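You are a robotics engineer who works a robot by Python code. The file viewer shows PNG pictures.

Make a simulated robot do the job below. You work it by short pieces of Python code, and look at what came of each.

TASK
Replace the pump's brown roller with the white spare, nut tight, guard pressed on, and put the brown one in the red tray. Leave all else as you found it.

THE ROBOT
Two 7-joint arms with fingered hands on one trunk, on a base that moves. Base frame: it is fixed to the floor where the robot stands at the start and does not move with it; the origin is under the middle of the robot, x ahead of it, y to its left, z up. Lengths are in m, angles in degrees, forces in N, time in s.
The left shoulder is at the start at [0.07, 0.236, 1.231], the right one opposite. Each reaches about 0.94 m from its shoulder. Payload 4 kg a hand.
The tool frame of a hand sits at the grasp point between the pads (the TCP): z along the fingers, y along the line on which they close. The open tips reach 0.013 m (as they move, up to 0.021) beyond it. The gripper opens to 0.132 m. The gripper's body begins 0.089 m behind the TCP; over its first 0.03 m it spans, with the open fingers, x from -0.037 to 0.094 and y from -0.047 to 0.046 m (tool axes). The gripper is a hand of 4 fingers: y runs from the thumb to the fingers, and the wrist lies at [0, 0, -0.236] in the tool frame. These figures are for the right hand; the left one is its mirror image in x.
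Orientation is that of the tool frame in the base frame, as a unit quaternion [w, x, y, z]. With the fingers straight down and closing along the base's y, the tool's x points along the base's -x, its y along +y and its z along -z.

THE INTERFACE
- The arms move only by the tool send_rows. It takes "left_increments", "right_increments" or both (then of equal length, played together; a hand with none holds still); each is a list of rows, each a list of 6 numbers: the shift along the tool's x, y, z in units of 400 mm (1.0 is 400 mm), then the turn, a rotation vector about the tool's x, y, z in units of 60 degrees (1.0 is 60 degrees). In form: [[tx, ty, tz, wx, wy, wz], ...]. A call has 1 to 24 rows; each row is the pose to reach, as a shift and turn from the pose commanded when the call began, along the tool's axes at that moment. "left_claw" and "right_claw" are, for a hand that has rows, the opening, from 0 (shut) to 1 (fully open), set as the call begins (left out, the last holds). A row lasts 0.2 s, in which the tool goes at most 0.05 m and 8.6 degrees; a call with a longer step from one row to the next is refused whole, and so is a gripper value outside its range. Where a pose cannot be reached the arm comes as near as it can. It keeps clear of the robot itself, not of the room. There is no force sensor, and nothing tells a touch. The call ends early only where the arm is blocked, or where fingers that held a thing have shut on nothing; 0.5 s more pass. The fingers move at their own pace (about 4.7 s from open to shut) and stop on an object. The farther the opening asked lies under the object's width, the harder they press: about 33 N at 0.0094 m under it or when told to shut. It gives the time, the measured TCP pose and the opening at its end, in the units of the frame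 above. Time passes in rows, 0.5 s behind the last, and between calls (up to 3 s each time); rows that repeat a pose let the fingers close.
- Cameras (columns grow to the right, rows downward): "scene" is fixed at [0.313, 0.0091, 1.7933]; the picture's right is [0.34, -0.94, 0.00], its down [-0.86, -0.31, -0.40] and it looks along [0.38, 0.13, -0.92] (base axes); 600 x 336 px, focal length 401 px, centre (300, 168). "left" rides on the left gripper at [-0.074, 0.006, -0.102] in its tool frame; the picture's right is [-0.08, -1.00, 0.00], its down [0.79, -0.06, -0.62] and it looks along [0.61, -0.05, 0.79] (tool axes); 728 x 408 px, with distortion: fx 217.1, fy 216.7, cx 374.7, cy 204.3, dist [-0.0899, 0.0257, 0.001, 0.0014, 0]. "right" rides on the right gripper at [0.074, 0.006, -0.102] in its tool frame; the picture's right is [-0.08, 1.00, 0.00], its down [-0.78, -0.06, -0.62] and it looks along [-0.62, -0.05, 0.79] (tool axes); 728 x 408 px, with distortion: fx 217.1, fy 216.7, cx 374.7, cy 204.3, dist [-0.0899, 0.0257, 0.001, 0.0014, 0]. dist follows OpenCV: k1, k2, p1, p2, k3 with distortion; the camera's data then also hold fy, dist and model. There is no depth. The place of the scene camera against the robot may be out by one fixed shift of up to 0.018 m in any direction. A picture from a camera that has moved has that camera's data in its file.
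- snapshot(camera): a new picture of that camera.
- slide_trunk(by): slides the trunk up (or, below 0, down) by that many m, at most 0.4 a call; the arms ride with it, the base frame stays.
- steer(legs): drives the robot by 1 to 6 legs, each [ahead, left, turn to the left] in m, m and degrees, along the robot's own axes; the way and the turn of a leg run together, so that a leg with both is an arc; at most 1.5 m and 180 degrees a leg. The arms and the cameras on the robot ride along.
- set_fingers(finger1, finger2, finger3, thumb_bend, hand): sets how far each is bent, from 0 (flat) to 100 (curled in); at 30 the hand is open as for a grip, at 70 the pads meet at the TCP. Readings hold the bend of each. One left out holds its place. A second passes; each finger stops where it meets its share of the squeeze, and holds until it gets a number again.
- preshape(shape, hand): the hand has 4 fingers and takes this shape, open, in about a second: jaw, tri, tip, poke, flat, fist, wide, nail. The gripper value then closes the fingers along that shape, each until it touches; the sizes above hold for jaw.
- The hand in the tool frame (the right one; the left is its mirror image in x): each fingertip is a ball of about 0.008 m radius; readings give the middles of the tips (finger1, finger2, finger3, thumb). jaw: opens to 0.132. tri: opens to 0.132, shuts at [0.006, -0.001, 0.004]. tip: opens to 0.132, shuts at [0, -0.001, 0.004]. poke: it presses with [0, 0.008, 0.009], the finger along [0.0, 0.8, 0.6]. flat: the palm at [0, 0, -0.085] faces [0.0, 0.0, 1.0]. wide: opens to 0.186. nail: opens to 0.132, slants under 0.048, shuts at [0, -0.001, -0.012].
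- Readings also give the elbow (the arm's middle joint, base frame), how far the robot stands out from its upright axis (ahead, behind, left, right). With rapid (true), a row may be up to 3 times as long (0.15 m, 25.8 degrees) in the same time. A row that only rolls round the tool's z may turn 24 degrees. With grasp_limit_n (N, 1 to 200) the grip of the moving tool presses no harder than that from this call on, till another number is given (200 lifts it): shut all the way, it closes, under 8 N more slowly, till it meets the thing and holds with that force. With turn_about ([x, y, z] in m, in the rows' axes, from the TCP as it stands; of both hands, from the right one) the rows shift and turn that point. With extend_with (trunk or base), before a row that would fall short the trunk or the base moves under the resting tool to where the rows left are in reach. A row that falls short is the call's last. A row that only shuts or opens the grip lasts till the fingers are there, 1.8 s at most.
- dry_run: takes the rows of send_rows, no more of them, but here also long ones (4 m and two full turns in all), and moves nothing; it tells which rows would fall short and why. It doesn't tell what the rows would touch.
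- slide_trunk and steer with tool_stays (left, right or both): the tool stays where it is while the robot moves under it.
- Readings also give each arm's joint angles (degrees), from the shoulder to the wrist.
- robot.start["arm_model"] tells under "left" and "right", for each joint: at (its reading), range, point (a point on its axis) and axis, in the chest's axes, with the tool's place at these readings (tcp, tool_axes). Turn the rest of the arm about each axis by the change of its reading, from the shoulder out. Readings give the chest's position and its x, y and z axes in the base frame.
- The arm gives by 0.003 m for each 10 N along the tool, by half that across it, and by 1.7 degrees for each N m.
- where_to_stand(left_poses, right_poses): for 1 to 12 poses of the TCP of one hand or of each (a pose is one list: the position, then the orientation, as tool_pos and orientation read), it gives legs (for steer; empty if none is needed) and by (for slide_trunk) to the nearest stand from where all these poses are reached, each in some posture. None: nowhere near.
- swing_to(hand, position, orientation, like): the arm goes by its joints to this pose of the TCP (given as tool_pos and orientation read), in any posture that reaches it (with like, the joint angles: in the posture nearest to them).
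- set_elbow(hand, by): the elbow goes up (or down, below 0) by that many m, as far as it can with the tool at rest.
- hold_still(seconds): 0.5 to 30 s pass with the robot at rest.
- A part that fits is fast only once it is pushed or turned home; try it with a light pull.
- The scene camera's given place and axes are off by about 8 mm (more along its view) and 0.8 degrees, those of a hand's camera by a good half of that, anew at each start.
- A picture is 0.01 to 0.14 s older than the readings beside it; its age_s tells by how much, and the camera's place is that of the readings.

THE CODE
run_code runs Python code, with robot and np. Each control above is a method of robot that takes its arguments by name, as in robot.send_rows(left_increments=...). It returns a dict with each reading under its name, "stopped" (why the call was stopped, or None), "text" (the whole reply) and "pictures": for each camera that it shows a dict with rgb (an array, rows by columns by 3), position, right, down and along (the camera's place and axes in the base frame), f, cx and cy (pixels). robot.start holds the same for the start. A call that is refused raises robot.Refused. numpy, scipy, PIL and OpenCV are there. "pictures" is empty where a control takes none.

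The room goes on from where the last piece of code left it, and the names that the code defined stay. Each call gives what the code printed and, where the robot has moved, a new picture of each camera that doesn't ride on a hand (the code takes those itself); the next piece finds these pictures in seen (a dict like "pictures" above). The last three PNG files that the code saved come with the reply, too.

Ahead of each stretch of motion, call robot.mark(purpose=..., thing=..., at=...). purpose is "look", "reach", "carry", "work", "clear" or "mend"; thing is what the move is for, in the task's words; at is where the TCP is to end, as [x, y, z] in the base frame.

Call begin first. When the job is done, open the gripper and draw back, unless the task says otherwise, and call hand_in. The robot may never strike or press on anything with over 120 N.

Request:
begin()

```text
The code runs in /workdir/runs/start0.
t: 0.0
left_tool_pos: [0.4411, 0.2026, 1.1603]
left_orientation: [0.0, -0.001, 1.0, 0.0]
left_opening: 0.1318
left_shape: jaw
left_bend: [30.0, 30.0, 30.0, 30.0]
left_fingertips: [[-0.0228, 0.0734, 0.0052], [0.0007, 0.0746, 0.005], [0.023, 0.0739, 0.0055], [-0.0002, -0.0763, 0.0042]]
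left_joint angles: [144.3, 38.4, -115.1, 115.1, -83.7, 41.6, -110.4]
left_elbow: [0.2489, 0.4312, 1.4613]
right_tool_pos: [0.4641, -0.1436, 1.0848]
right_orientation: [-0.001, 0.0, 1.0, 0.001]
right_opening: 0.132
right_shape: jaw
right_bend: [30.0, 30.0, 30.0, 30.0]
right_fingertips: [[0.0234, 0.0739, 0.005], [0.0, 0.0742, 0.0052], [-0.0232, 0.0736, 0.0045], [0.0, -0.0746, 0.0033]]
right_joint angles: [125.5, 33.3, -104.1, 113.9, -83.7, 29.1, 78.5]
right_elbow: [0.3246, -0.4008, 1.4041]
trunk travel left (down, up): [-0.711, 0.229]
robot x, y, heading: [0.003, -0.0005, 0.2]
stands out: [0.542, 0.288, 0.507, 0.472]
chest position: [0.0051, -0.0, 1.2312]
chest axes: [[1.0, 0.0, -0.0032], [0.0, 1.0, -0.0002], [0.0032, 0.0002, 1.0]]
at 0 s; pictures: scene
```

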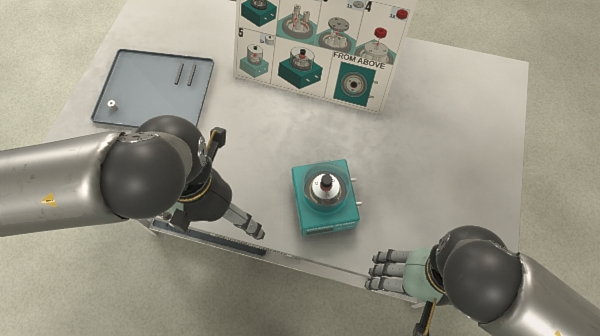

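```python
import numpy as np, cv2
from PIL import Image
print(robot.start.keys())
print(robot.start["arm_model"])
P={}
for c in ["scene","left","right"]:
    r=robot.snapshot(camera=c)
    p=r["pictures"][c]; P[c]=p
    print(c,{k:v for k,v in p.items() if k!='rgb'})
    im=Image.fromarray(p["rgb"]); im=im.resize((im.width*2,im.height*2),Image.LANCZOS); im.save(f"{c}0.png")
```

```text
dict_keys(['stopped', 'text', 't', 'left_tool_pos', 'left_orientation', 'left_opening', 'left_shape', 'left_bend', 'left_fingertips', 'left_joint angles', 'left_elbow', 'right_tool_pos', 'right_orientation', 'right_opening', 'right_shape', 'right_bend', 'right_fingertips', 'right_joint angles', 'right_elbow', 'trunk travel left (down, up)', 'robot x, y, heading', 'stands out', 'chest position', 'chest axes', 'pictures', 'arm_model'])
{'left': {'at': [144.32, 38.41, -115.14, 115.1, -83.71, 41.59, -110.38], 'range': [[-66.0, 170.0], [-23.0, 147.0], [-147.0, 147.0], [2.0, 144.0], [-84.0, 84.0], [-115.0, 115.0], [-172.0, 172.0]], 'point': [[0.066, 0.162, 0.0005], [0.066, 0.2352, 0.0005], [0.1134, 0.3, 0.067], [0.2452, 0.4287, 0.2288], [0.3836, 0.1832, 0.2275], [0.4327, 0.2013, 0.169], [0.433, 0.2013, 0.114]], 'axis': [[0.0, -1.0, -0.0002], [-0.8142, -0.0001, 0.5806], [-0.455, -0.6212, -0.6381], [0.5837, 0.3331, -0.7405], [-0.6973, -0.2616, -0.6674], [-0.3495, 0.9369, -0.0021], [-0.0051, 0.0003, 1.0]], 'slides': [False, False, False, False, False, False, False], 'tcp': [0.4339, 0.2013, -0.0673], 'tool_axes': [[-1.0, -0.0013, -0.0051], [-0.0013, 1.0, -0.0003], [0.0051, -0.0003, -1.0]]}, 'right': {'at': [125.51, 33.27, -104.14, 113.85, -83.68, 29.13, 78.52], 'range': [[-66.0, 170.0], [-23.0, 147.0], [-147.0, 147.0], [2.0, 144.0], [-84.0, 84.0], [-115.0, 115.0], [-172.0, 172.0]], 'point': [[0.066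, -0.1625, 0.0005], [0.066, -0.2358, 0.0004], [0.1368, -0.293, 0.0513], [0.3199, -0.4009, 0.1734], [0.417, -0.1365, 0.1623], [0.4548, -0.1441, 0.094], [0.4551, -0.1441, 0.039]], 'axis': [[0.0, -1.0, -0.0002], [0.5835, 0.0002, -0.8121], [0.679, -0.5487, 0.4877], [-0.457, 0.204, 0.8658], [0.8534, -0.174, 0.4914], [0.1991, 0.98, 0.0013], [0.0055, 0.0003, -1.0]], 'slides': [False, False, False, False, False, False, False], 'tcp': [0.4561, -0.144, -0.1424], 'tool_axes': [[-1.0, 0.0001, -0.0055], [0.0001, 1.0, 0.0003], [0.0055, 0.0003, -1.0]]}}
scene {'position': array([0.313 , 0.0091, 1.7933]), 'right': array([ 0.335 , -0.9422,  0.    ]), 'down': array([-0.8625, -0.3066, -0.4026]), 'along': array([ 0.3794,  0.1349, -0.9154]), 'f': 401.0, 'cx': 300.0, 'cy': 168.0, 'age_s': 0.041}
left {'position': array([0.5165, 0.2078, 1.2619]), 'right': array([ 7.890e-02, -9.969e-01,  9.000e-04]), 'down': array([-0.7851, -0.0616,  0.6164]), 'along': array([-0.6144, -0.0494, -0.7875]), 'f': 217.1, 'cx': 374.7, 'cy': 204.3, 'fy': 216.7, 'dist': array([-0.0899,  0.0257,  0.001 ,  0.0014,  0.    ]), 'model': 'radial', 'age_s': 0.056}
right {'position': array([ 0.3883, -0.1378,  1.1872]), 'right': array([7.75e-02, 9.97e-01, 9.00e-04]), 'down': array([ 0.7863, -0.0616,  0.6148]), 'along': array([ 0.6129, -0.047 , -0.7887]), 'f': 217.1, 'cx': 374.7, 'cy': 204.3, 'fy': 216.7, 'dist': array([-0.0899,  0.0257,  0.001 ,  0.0014,  0.    ]), 'model': 'radial', 'age_s': 0.045}
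at 0 s; pictures: scene0.png, left0.png, right0.png
```

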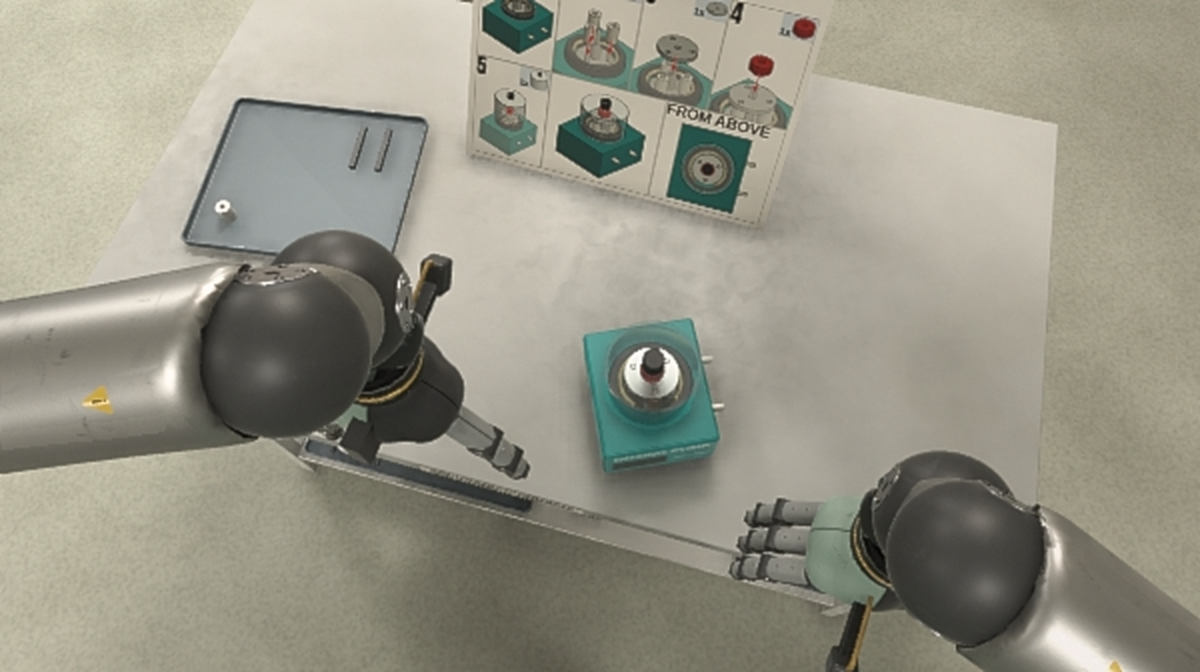

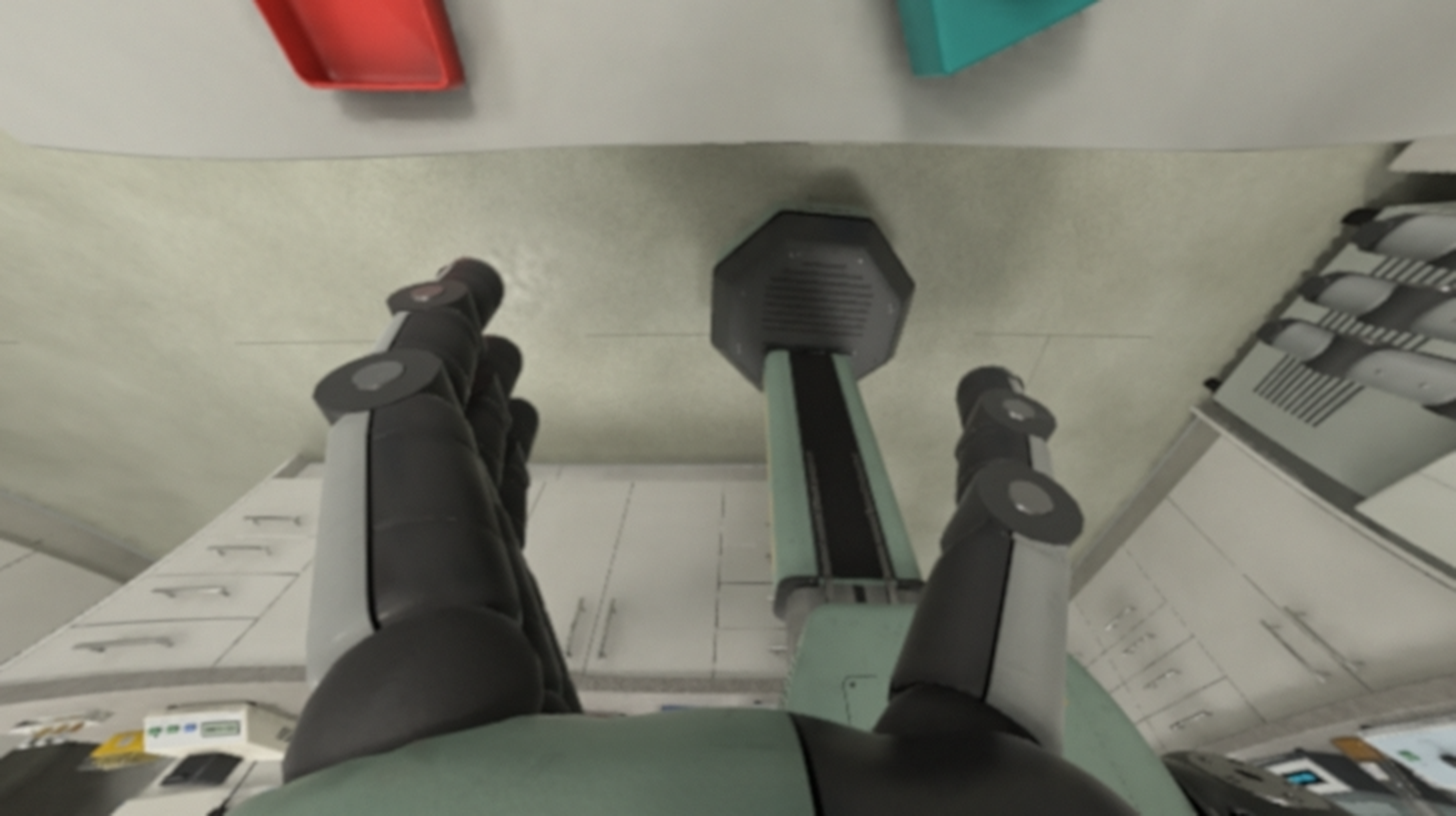

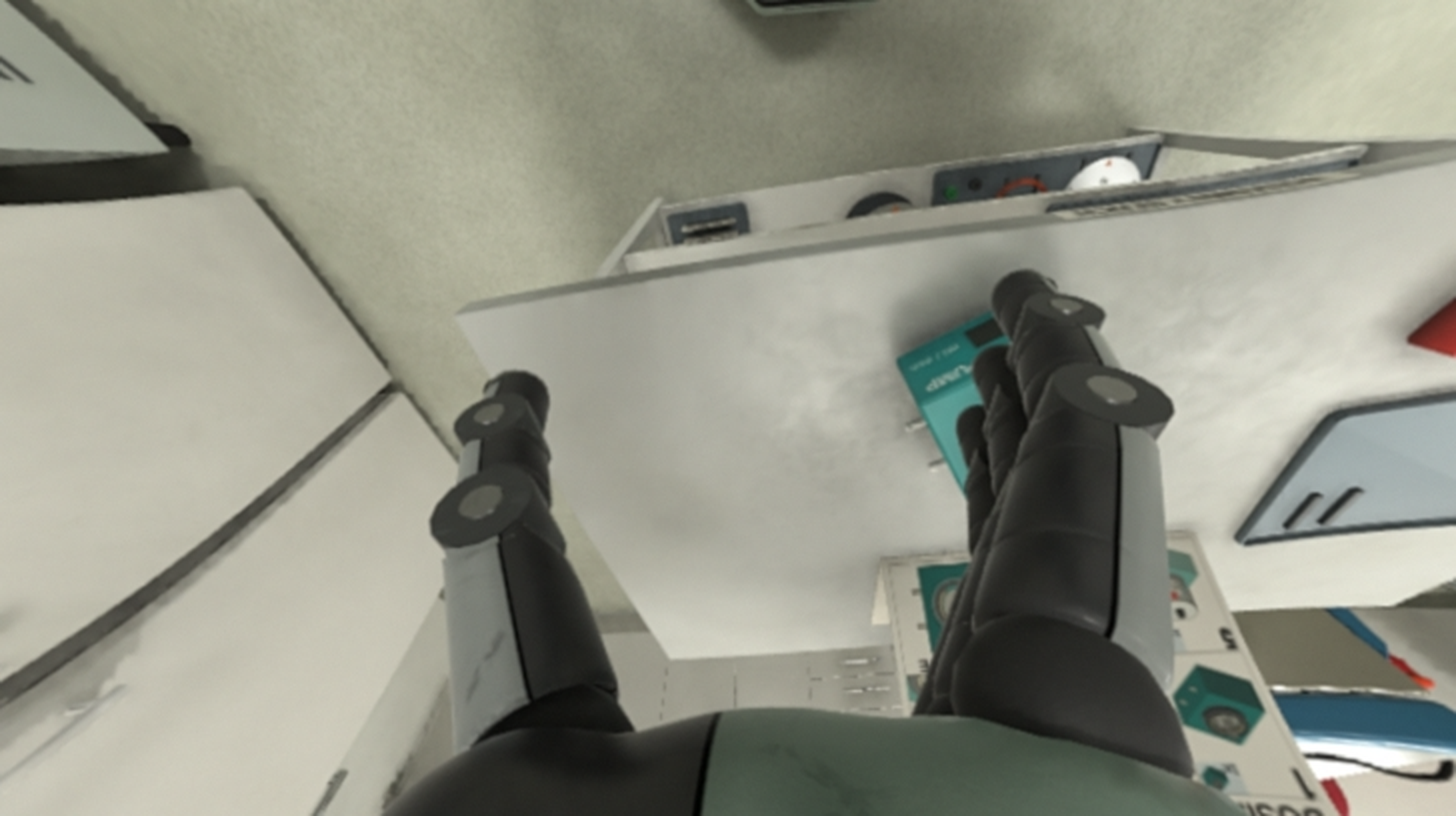

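```python
def crop(rgb,x0,y0,x1,y1,s,name):
    im=Image.fromarray(rgb).crop((x0,y0,x1,y1)); im=im.resize((im.width*s,im.height*s),Image.BICUBIC); im.save(name)
acc=[robot.snapshot(camera="scene")["pictures"]["scene"]["rgb"].astype(float) for i in range(6)]
S=np.mean(acc,0).astype(np.uint8)
crop(S,225,0,425,120,7,"a.png")
crop(S,280,145,375,245,10,"b.png")
crop(S,80,40,230,140,8,"c.png")
```

```text
at 0 s; pictures: a.png, b.png, c.png
```

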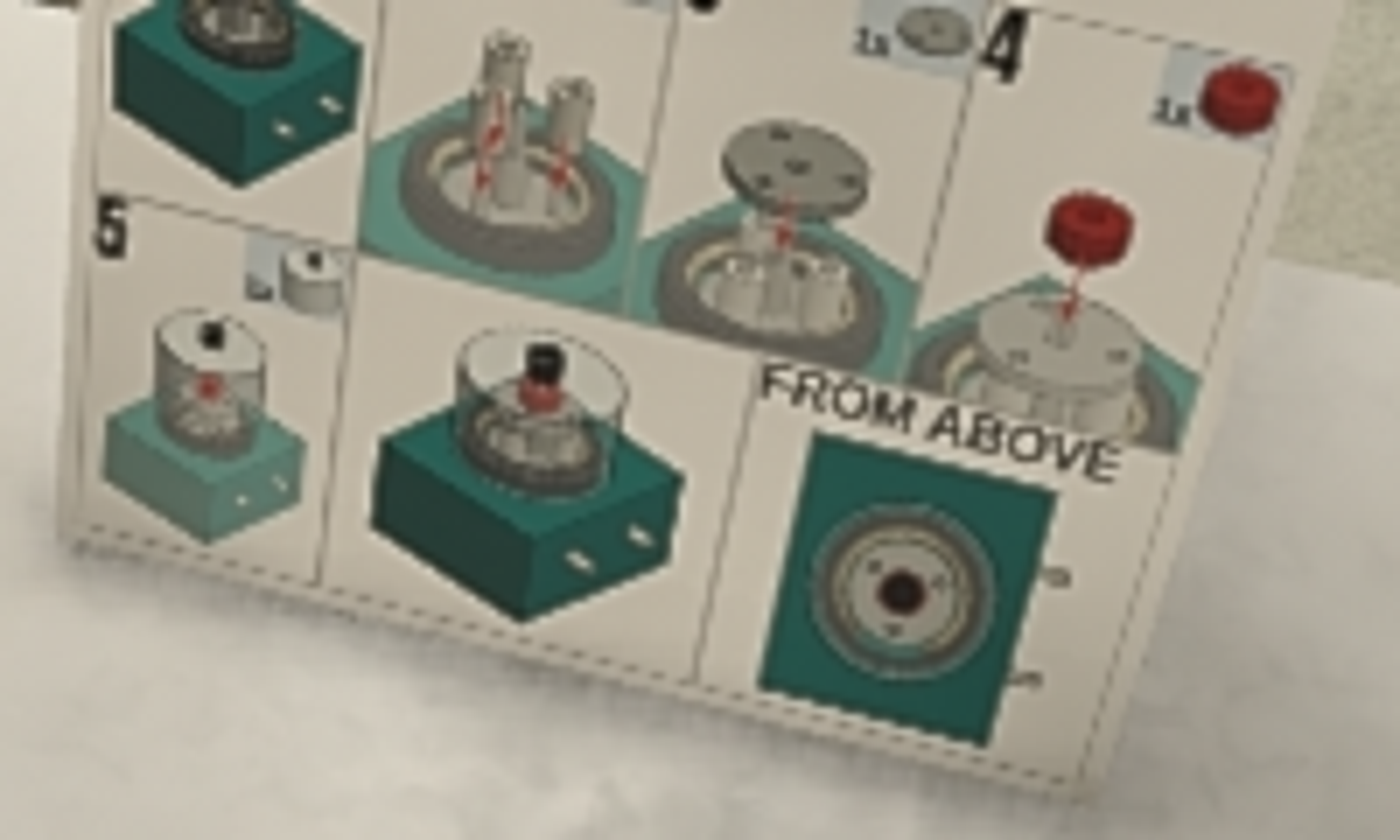

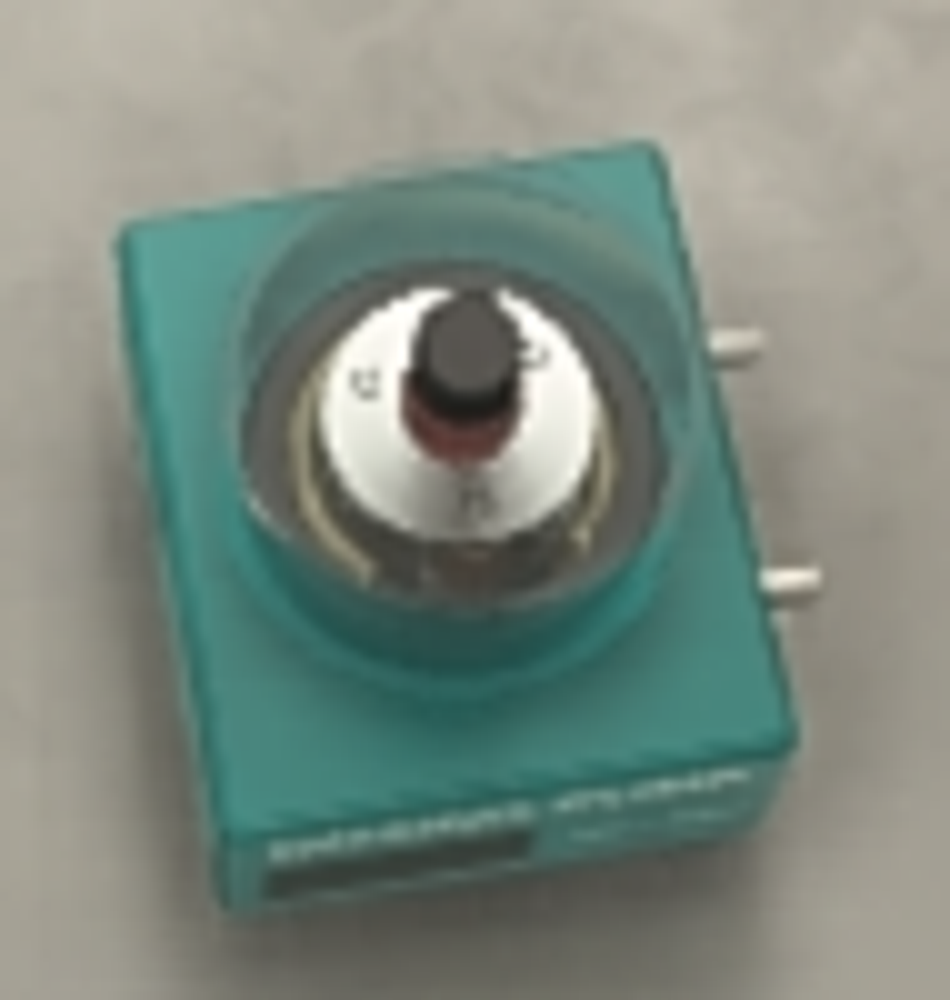

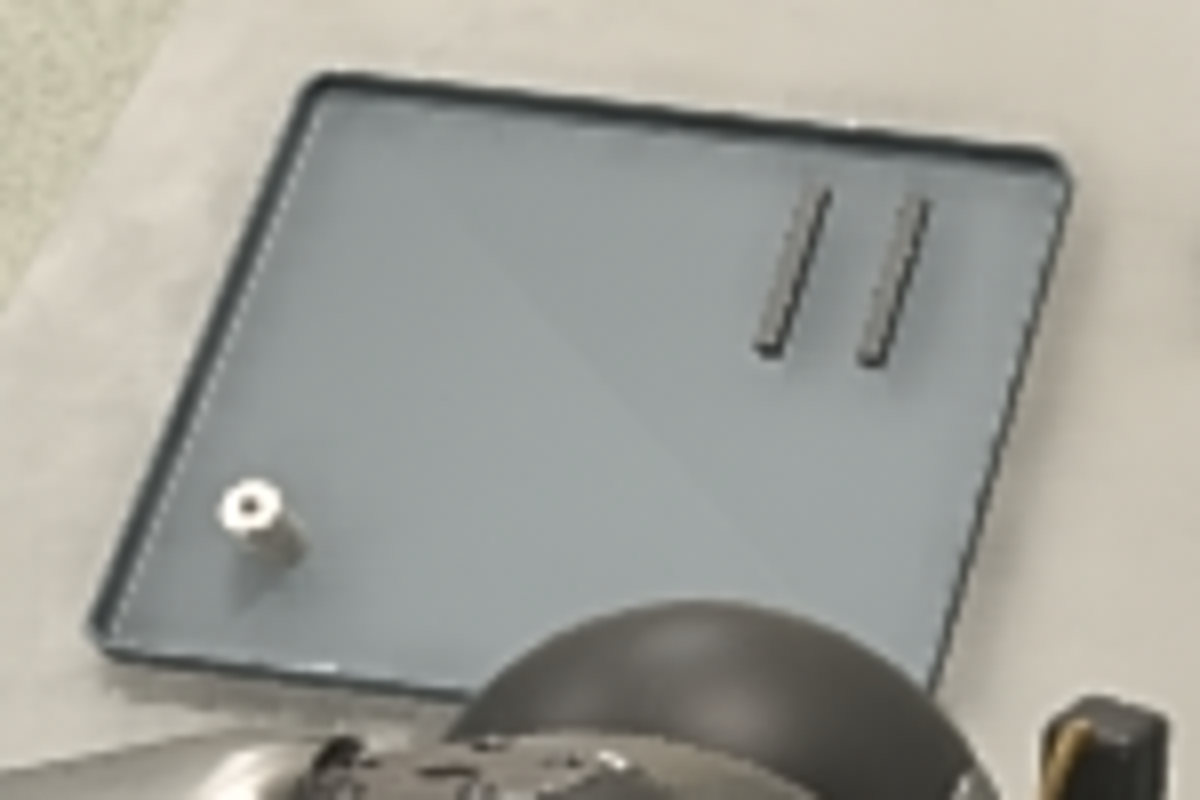

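```python
from scipy.spatial.transform import Rotation as Rot
def camR(p): return np.array([p['right'],p['down'],p['along']]).T
def Kd(p):
    K=np.array([[p['f'],0,p['cx']],[0,p.get('fy',p['f']),p['cy']],[0,0,1.]])
    d=np.array(p.get('dist',np.zeros(5)),float)
    return K,d
def ray(p,u,v):
    K,d=Kd(p)
    n=cv2.undistortPointsIter(np.array([[[u,v]]],float),K,d,None,None,(3,100,1e-9))[0,0]
    r=camR(p)@np.array([n[0],n[1],1.]); return np.array(p['position'],float),r/np.linalg.norm(r)
def onz(p,u,v,z):
    o,r=ray(p,u,v); return o+r*(z-o[2])/r[2]
def proj(p,X):
    K,d=Kd(p); X=np.atleast_2d(np.array(X,float))
    Xc=(X-np.array(p['position']))@camR(p)
    uv,_=cv2.projectPoints(Xc,np.zeros(3),np.zeros(3),K,d); return uv[:,0,:]
def tri(obs):
    A=np.zeros((3,3));b=np.zeros(3);R=[]
    for p,u,v in obs:
        o,r=ray(p,u,v);M=np.eye(3)-np.outer(r,r);A+=M;b+=M@o;R.append((o,M))
    X=np.linalg.solve(A,b); return X,[round(float(np.linalg.norm(M@(X-o))),4) for o,M in R]
def avgsnap(c,n=4):
    ps=[robot.snapshot(camera=c)["pictures"][c] for i in range(n)]
    p=dict(ps[-1]); p['rgb']=np.mean([q['rgb'].astype(float) for q in ps],0).round().astype(np.uint8); return p
from PIL import ImageDraw
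def gcrop(p,x0,y0,x1,y1,s,name,pts=None,step=10,lines=None):
    rgb=p['rgb'] if isinstance(p,dict) else p
    im=Image.fromarray(rgb).crop((x0,y0,x1,y1)); im=im.resize((im.width*s,im.height*s),Image.BICUBIC)
    d=ImageDraw.Draw(im)
    # pixel centre u maps to (u-x0+.5)*s
    for u in range((x0//step+1)*step,x1,step):
        X=(u-x0+.5)*s; d.line([(X,0),(X,8)],fill=(255,255,0)); d.text((X+2,8),str(u),fill=(255,0,255))
    for v in range((y0//step+1)*step,y1,step):
        Y=(v-y0+.5)*s; d.line([(0,Y),(8,Y)],fill=(255,255,0)); d.text((10,Y-5),str(v),fill=(255,0,255))
    if pts is not None:
        for u,v in pts:
            X=(u-x0+.5)*s;Y=(v-y0+.5)*s; d.ellipse([X-1.5,Y-1.5,X+1.5,Y+1.5],fill=(255,0,255))
    if lines is not None:
        for L in lines:
            d.line([((u-x0+.5)*s,(v-y0+.5)*s) for u,v in L],fill=(255,255,0))
    im.save(name)
P0={c:avgsnap(c) for c in ["scene","left","right"]}
gcrop(P0['right'],430,130,728,300,5,"a.png")
gcrop(P0['left'],100,0,580,100,3,"b.png",step=20)
gcrop(P0['right'],420,250,680,408,5,"c.png")
```

```text
at 0 s; pictures: a.png, b.png, c.png
```

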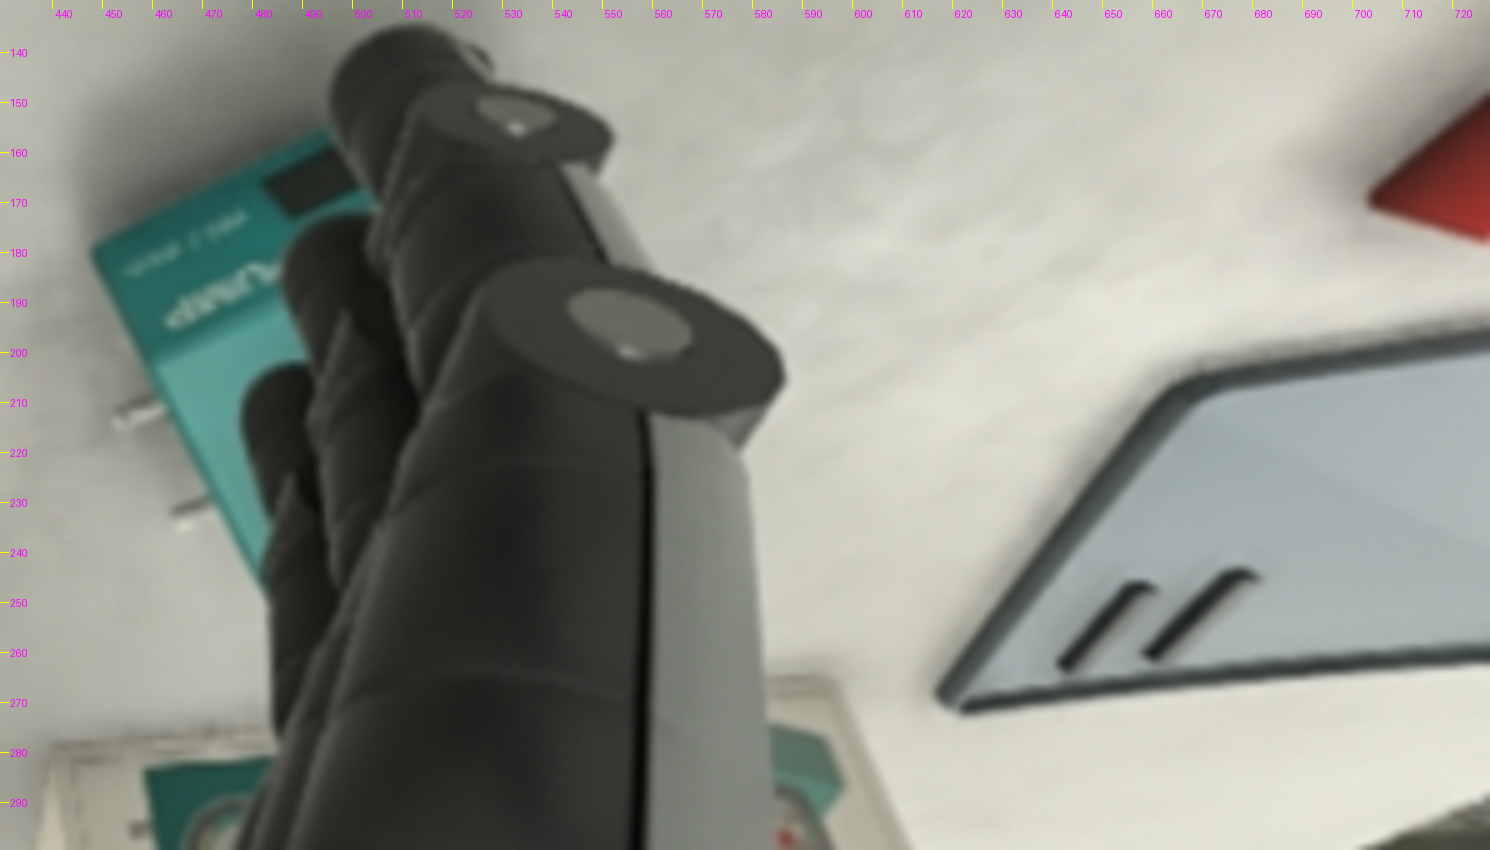

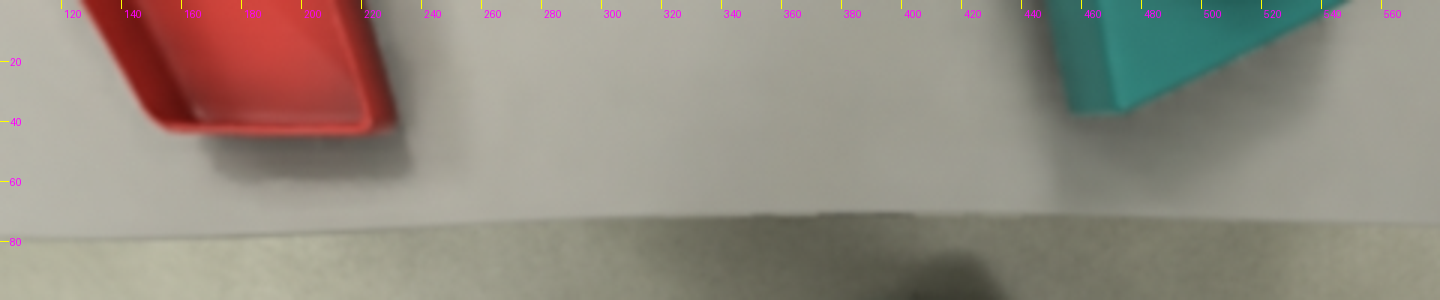

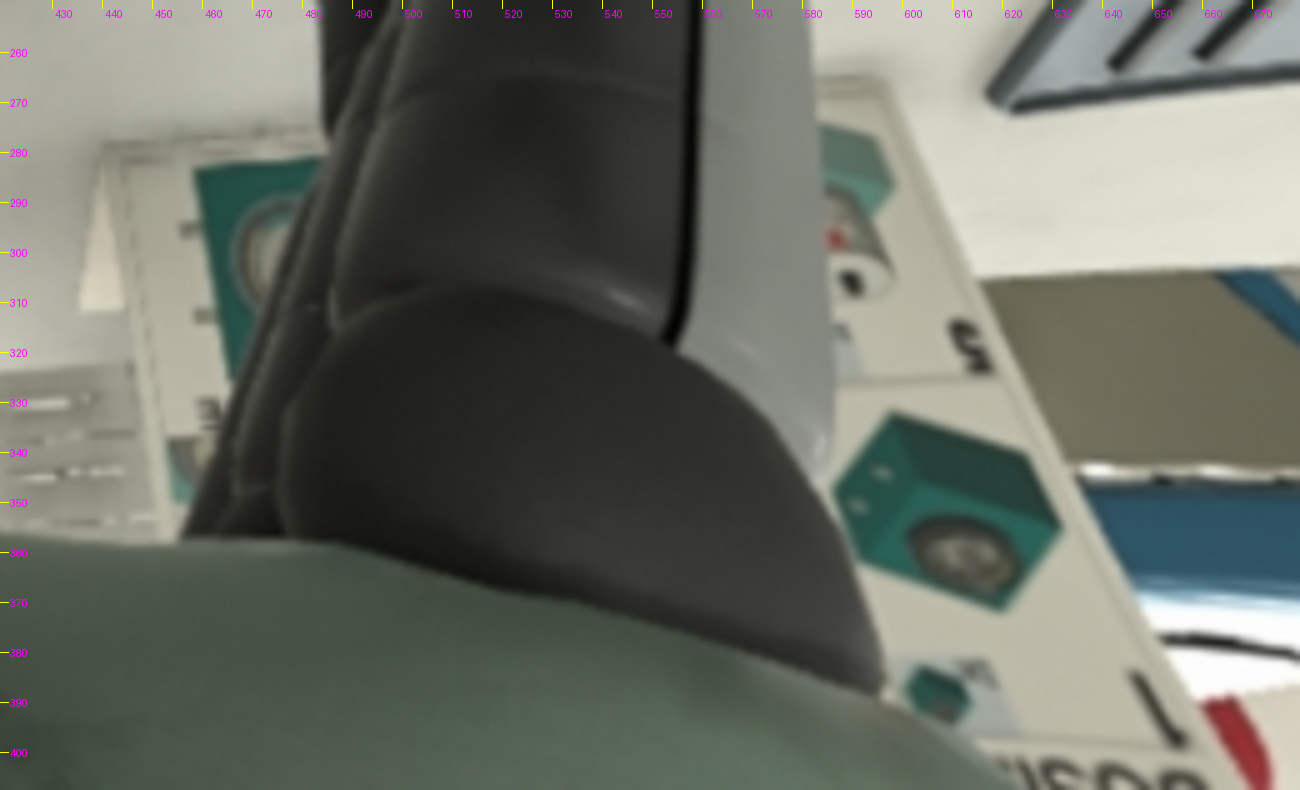

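```python
s,l,r_=P0['scene'],P0['left'],P0['right']
def sc(x,y,x0,y0,k): return x/k+x0-.5,y/k+y0-.5
print('pump top FR',tri([(s,*sc(797,745,280,145,10)),(r_,460,202)]))
print('pump bot FR',tri([(s,*sc(765,830,280,145,10)),(r_,447.6,180)]))
print('pump top FL',tri([(s,*sc(222,835,280,145,10)),(l,473,36.5)]))
print('pump bot FL',tri([(s,*sc(222,915,280,145,10)),(l,457,37)]))
print('nozzle',tri([(s,*sc(820,580,280,145,10)),(r_,452.5,213.5)]),tri([(s,*sc(762,340,280,145,10)),(r_,464,233.5)]))
print('tray far right',tri([(s,*sc(1068,155,80,40,8)),(r_,620,271.5)]))
print('rail R near',tri([(s,*sc(872,355,80,40,8)),(r_,658,247)]),'far',tri([(s,*sc(918,197,80,40,8)),(r_,644,264)]))
print('rail L near',tri([(s,*sc(768,345,80,40,8)),(r_,678.5,244.5)]),'far',tri([(s,*sc(818,187,80,40,8)),(r_,661,262)]))
print('card BR',tri([(s,*sc(1090,803,225,0,7)),(r_,440,278)]))
print('card BL',tri([(s,*sc(58,543,225,0,7)),(r_,597,265)]))
print('table far right',tri([(s,528.5,62),(r_,334.5,329)]))
```

```text
pump top FR (array([ 0.59488681, -0.02723185,  0.93215263]), [0.0031, 0.0031])
pump bot FR (array([ 0.59311115, -0.02925344,  0.87098106]), [0.0024, 0.0024])
pump top FL (array([0.53549399, 0.08468168, 0.92880865]), [0.0006, 0.0006])
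pump bot FL (array([0.53547985, 0.08394752, 0.86030131]), [0.0, 0.0])
nozzle (array([ 0.64608311, -0.02229039,  0.89927738]), [0.0034, 0.0034]) (array([0.70025743, 0.0079282 , 0.89828605]), [0.0036, 0.0036])
tray far right (array([0.93301323, 0.49907585, 0.86331233]), [0.005, 0.005])
rail R near (array([0.83396083, 0.52845159, 0.85989693]), [0.0039, 0.0039]) far (array([0.90038501, 0.54129849, 0.86254213]), [0.003, 0.003])
rail L near (array([0.82523662, 0.56402363, 0.86071816]), [0.0037, 0.0037]) far (array([0.89294706, 0.57674491, 0.86247332]), [0.0025, 0.0025])
card BR (array([ 0.92834247, -0.00113897,  0.84681741]), [0.0039, 0.0039])
card BL (array([0.89826667, 0.42086612, 0.85963327]), [0.0027, 0.0027])
table far right (array([ 1.24864889, -0.36332861,  0.84488007]), [0.0036, 0.0036])
at 0 s; pictures: none, as the robot has not moved
```

```python
for nm,(u,v),z in [('knob',sc(467,340,280,145,10),1.02),('plate',sc(458,412,280,145,10),0.965),('ring',sc(455,465,280,145,10),0.93),
  ('pTL',sc(120,228,280,145,10),0.93),('pTR',sc(655,140,280,145,10),0.93),('white top',sc(250,505,80,40,8),0.885),('white bot',sc(278,545,80,40,8),0.858),
  ('trayNL',sc(90,645,80,40,8),0.865),('trayFL',sc(312,72,80,40,8),0.865)]:
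    print(nm,onz(s,u,v,z).round(4))
print('red tray',onz(l,152,43,0.885),onz(l,224,43,0.885),onz(l,232,42,0.855),onz(r_,703,169,0.855))
print('edge',onz(l,380,71,0.855),onz(l,150,79,0.855),onz(r_,229,157,0.855))
print('base',onz(l,391,105,0.2),onz(l,432,108,0.2),onz(l,357,135,0.2),onz(l,457,142,0.2))
AM=robot.start['arm_model']
def fk(h,q):
    m=AM[h];R=np.eye(3);t=np.zeros(3);pts=[]
    for i in range(7):
        a=np.array(m['axis'][i]);a/=np.linalg.norm(a);p=np.array(m['point'][i])
        pts.append(R@p+t)
        Ri=Rot.from_rotvec(a*np.radians(q[i]-m['at'][i])).as_matrix()
        t=t+R@(p-Ri@p);R=R@Ri
    return R@np.array(m['tcp'])+t,R@np.array(m['tool_axes']).T,pts
for h in ['left','right']:
    p,R,pts=fk(h,AM[h]['at']);print(np.linalg.norm(pts[3]-pts[1]),np.linalg.norm(pts[5]-pts[3]))
    q=list(AM[h]['at']);q[3]=2;p,R,pts=fk(h,q);print(np.linalg.norm(pts[5]-pts[1]))
```

```text
knob [0.6293 0.0636 1.02  ]
plate [0.6347 0.0641 0.965 ]
ring [0.6357 0.063  0.93  ]
pTL [0.6658 0.1558 0.93  ]
pTR [0.7299 0.0438 0.93  ]
white top [0.6998 0.682  0.885 ]
white bot [0.7004 0.6848 0.858 ]
trayNL [0.6422 0.7189 0.865 ]
trayFL [0.8788 0.7709 0.865 ]
red tray [0.49774742 0.53456862 0.885     ] [0.50449301 0.42783999 0.885     ] [0.50544376 0.43204576 0.855     ] [0.61057552 0.44037128 0.855     ]
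edge [0.47772515 0.19581322 0.855     ] [0.44494661 0.59360596 0.855     ] [ 0.52349308 -0.39979916  0.855     ]
base [0.27834468 0.11241848 0.2       ] [ 0.28216215 -0.08092074  0.2       ] [0.12152253 0.2646343  0.2       ] [ 0.12858843 -0.2489066   0.2       ]
0.34882055558696656 0.30073751013134364
0.6419100713951943
0.34878678300646654 0.3007467539309443
0.6418684120782328
at 0 s; pictures: none, as the robot has not moved
```

```python
from scipy.optimize import least_squares
def Rdown(psi): return Rot.from_euler('z',psi,degrees=True).as_matrix()@np.diag([-1.,1,-1])
def quat(R):
    q=Rot.from_matrix(R).as_quat(); return [q[3],q[0],q[1],q[2]]
def q2R(q): return Rot.from_quat([q[1],q[2],q[3],q[0]]).as_matrix()
def ik(h,p,R,q0=None,w=1e-4):
    m=AM[h];rg=np.array(m['range']);q0=np.clip(np.array(m['at'] if q0 is None else q0,float),rg[:,0]+.01,rg[:,1]-.01)
    mid=rg.mean(1);hw=(rg[:,1]-rg[:,0])/2
    def f(q):
        pp,RR,_=fk(h,q)
        return np.r_[(pp-p)*10,Rot.from_matrix(RR@R.T).as_rotvec()*3,0.01*((q-mid)/hw)[:6]**4,w*np.radians(q-q0)]
    s_=least_squares(f,q0,bounds=(rg[:,0],rg[:,1]),max_nfev=100)
    return s_.x,np.linalg.norm(s_.fun[:3])/10,np.degrees(np.linalg.norm(s_.fun[3:6])/3)
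for dz in [0,0.08,0.16]:
    ch=np.array([0.145,0.19,1.231+dz]);print('dz',dz)
    for h,nm,p,psi in [('right','nut',[0.635,0.064,0.975],0),('right','high',[0.635,0.064,1.1],0),('right','table',[0.62,-0.12,0.87],0),('left','pump',[0.618,0.055,0.96],28),('left','pumphigh',[0.618,0.055,1.05],28),('left','white',[0.70,0.684,0.875],100),('left','red',[0.56,0.48,0.89],100)]:
        q,e,a=ik(h,np.array(p)-ch,Rdown(psi));print(h,nm,q.round(0),round(e,4),round(a,2),(fk(h,q)[2][3]+ch).round(2))
print(robot.where_to_stand(left_poses=[[0.618,0.055,0.96]+quat(Rdown(28)),[0.618,0.055,1.05]+quat(Rdown(28)),[0.70,0.684,0.875]+quat(Rdown(100)),[0.56,0.48,0.89]+quat(Rdown(100))],right_poses=[[0.635,0.064,0.975]+quat(Rdown(0)),[0.635,0.064,1.1]+quat(Rdown(0))])['text'])
```

```text
dz 0
right nut [ 121.   25. -121.  110.  -65.   21.   81.] 0.0 0.0 [ 0.5  -0.17  1.39]
right high [ 138.   23. -123.  107.  -67.   38.   78.] 0.0 0.0 [ 0.44 -0.16  1.47]
right table [ 106.   54. -122.  110.  -70.    3.   54.] 0.0 0.0 [ 0.43 -0.31  1.28]
left pump [ 115.  -13. -114.   80.  -64.   29.  -57.] 0.0 0.0 [0.52 0.32 1.36]
left pumphigh [ 127.  -13. -114.   80.  -62.   41.  -56.] 0.0 0.0 [0.48 0.32 1.42]
left white [ 103.   56. -123.   73.  -72.   13.  -63.] 0.0 0.0 [0.43 0.7  1.27]
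left red [ 112.   57. -124.  125.  -71.    1.  -16.] 0.0 0.0 [0.41 0.7  1.29]
dz 0.08
right nut [ 109.   26. -120.  107.  -64.   10.   79.] 0.0 0.0 [ 0.52 -0.17  1.4 ]
right high [ 127.   25. -122.  110.  -65.   27.   81.] 0.0 0.0 [ 0.48 -0.17  1.5 ]
right table [  90.   53. -115.  104.  -66.   -5.   49.] 0.0 0.0 [ 0.44 -0.31  1.3 ]
left pump [ 102.  -14. -114.   76.  -66.   18.  -60.] 0.0 0.0 [0.54 0.31 1.37]
left pumphigh [ 116.  -13. -114.   81.  -64.   30.  -57.] 0.0 0.0 [0.51 0.32 1.45]
left white [  88.   55. -113.   67.  -67.    8.  -66.] 0.0 0.0 [0.44 0.69 1.29]
left red [  94.   57. -117.  118.  -68.   -9.  -21.] 0.0 0.0 [0.42 0.7  1.31]
dz 0.16
right nut [  96.   25. -118.  101.  -64.    1.   75.] 0.0 0.0 [ 0.54 -0.17  1.41]
right high [ 116.   26. -121.  109.  -65.   16.   81.] 0.0 0.0 [ 0.51 -0.17  1.52]
right table [  74.   51. -106.   94.  -62.  -12.   42.] 0.0 0.0 [ 0.44 -0.29  1.32]
left pump [  89.  -15. -114.   68.  -68.    8.  -67.] 0.0 0.0 [0.54 0.31 1.37]
left pumphigh [ 104.  -14. -114.   77.  -66.   19.  -60.] 0.0 0.0 [0.53 0.31 1.46]
left white [  74.   50. -104.   56.  -62.    6.  -71.] 0.0 0.0 [0.45 0.67 1.32]
left red [  76.   55. -108.  109.  -64.  -17.  -29.] 0.0 0.0 [0.42 0.69 1.33]
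legs: [[0.225, 0.075, 0.0]]
by: 0.0
at 0 s; pictures: scene
```

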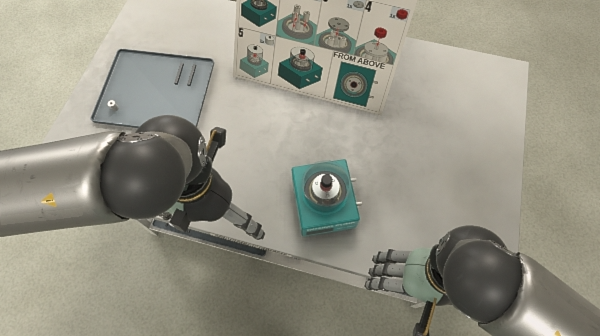

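```python
print(tri([(s,414,305),(r_,329,99)]),tri([(s,155,235),(r_,566,64)]))
for z in [0,0.15,0.5]:
    print(z,onz(r_,329,99,z),onz(r_,580,67,z),onz(s,290,268,z))
print(tri([(s,265,252),(r_,524,103)]))
```

```text
(array([ 0.64416864, -0.42926123, -0.16795341]), [0.0058, 0.0058]) (array([ 0.5217078 ,  0.78692574, -0.0079166 ]), [0.0005, 0.0005])
0 [ 0.60889352 -0.38930466  0.        ] [0.53712975 0.85600563 0.        ] [0.58833061 0.15375298 0.        ]
0.15 [ 0.58102203 -0.35752763  0.15      ] [0.51832545 0.73044056 0.15      ] [0.56530067 0.14165353 0.15      ]
0.5 [ 0.51598857 -0.2833812   0.5       ] [0.47444875 0.43745541 0.5       ] [0.51156415 0.11342147 0.5       ]
(array([0.50466013, 0.17440121, 0.70541975]), [0.0072, 0.0072])
at 0 s; pictures: none, as the robot has not moved
```

```python
robot.mark(purpose="reach",thing="guard",at=[0.605,0.03,1.085])
r=robot.steer(legs=[[0.14,0.17,0]])
print(r['text'])
ST=r
LOG=[]
def shot(c,tag,n=4):
    rs=[robot.snapshot(camera=c) for i in range(n)]
    p=dict(rs[-1]['pictures'][c]); p['rgb']=np.mean([q['pictures'][c]['rgb'].astype(float) for q in rs],0).round().astype(np.uint8)
    p['st']={k:v for k,v in rs[-1].items() if k!='pictures'};p['ST']={k:v for k,v in ST.items() if k!='pictures'};p['cam']=c;p['tag']=tag
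    PH[tag]=p; return p
PH={}
def show(p,name,k=2):
    im=Image.fromarray(p["rgb"]); im.resize((im.width*k,im.height*k),Image.LANCZOS).save(name)
show(shot('right','r1'),'a.png');show(shot('left','l1'),'b.png');shot('scene','s1')
print(PH['r1']['st']);print(PH['s1']['position'])
```

```text
t: 2.3
left_tool_pos: [0.5846, 0.3712, 1.1596]
left_orientation: [-0.001, -0.001, 1.0, -0.001]
left_opening: 0.1318
left_shape: jaw
left_bend: [30.0, 30.0, 30.0, 30.0]
left_fingertips: [[-0.0228, 0.0734, 0.0052], [0.0007, 0.0746, 0.005], [0.023, 0.0739, 0.0055], [-0.0002, -0.0763, 0.0042]]
left_joint angles: [144.3, 38.4, -115.2, 115.0, -83.8, 41.7, -110.5]
left_elbow: [0.3924, 0.5991, 1.4569]
right_tool_pos: [0.6054, 0.0248, 1.0843]
right_orientation: [-0.001, 0.0, 1.0, 0.0]
right_opening: 0.132
right_shape: jaw
right_bend: [30.0, 30.0, 30.0, 30.0]
right_fingertips: [[0.0234, 0.0739, 0.005], [0.0, 0.0742, 0.0052], [-0.0232, 0.0736, 0.0045], [0.0, -0.0746, 0.0033]]
right_joint angles: [125.5, 33.2, -104.1, 113.8, -83.7, 29.2, 78.5]
right_elbow: [0.4677, -0.2313, 1.4022]
trunk travel left (down, up): [-0.711, 0.229]
robot x, y, heading: [0.1384, 0.1691, 0.1]
stands out: [0.543, 0.288, 0.507, 0.471]
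chest position: [0.1469, 0.1694, 1.2315]
chest axes: [[1.0, 0.0, -0.0035], [0.0, 1.0, -0.0005], [0.0035, 0.0005, 1.0]]
{'stopped': None, 'text': 'taken', 'taken': ''}
[0.313  0.0091 1.7933]
at 2 s; pictures: scene, a.png, b.png
```

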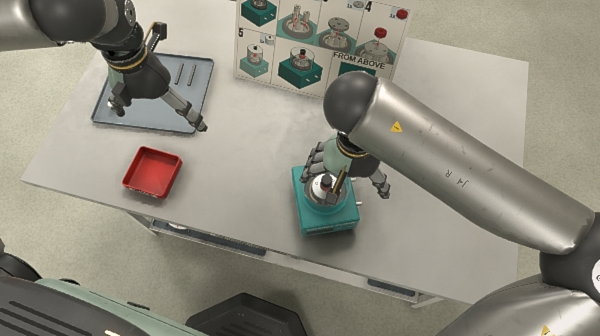

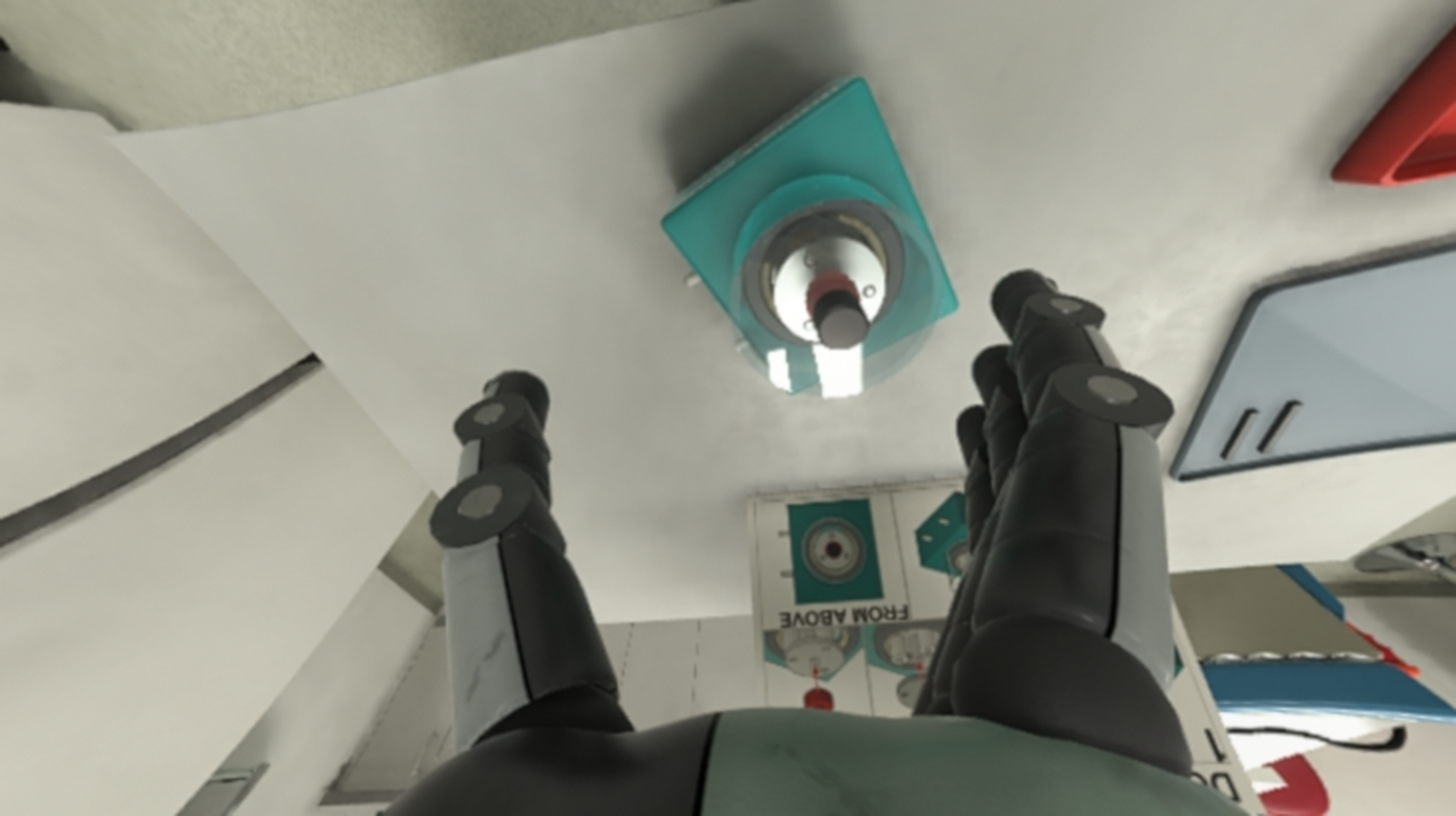

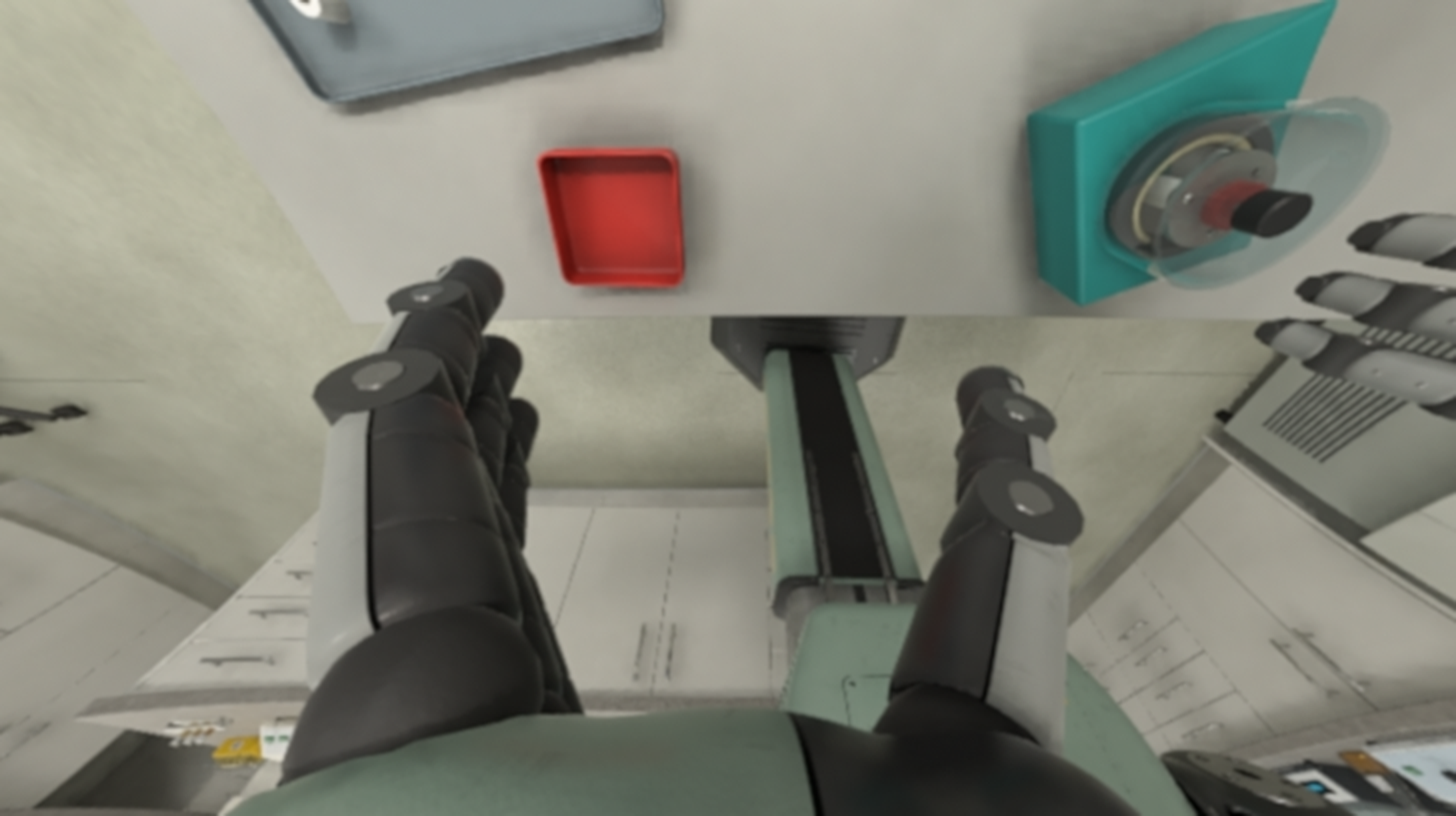

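```python
gcrop(PH['r1'],320,30,490,210,6,"a.png")
gcrop(PH['l1'],505,0,728,200,6,"b.png")
gcrop(P0['scene'],280,145,375,245,10,"c.png")
```

```text
at 2 s; pictures: a.png, b.png, c.png
```

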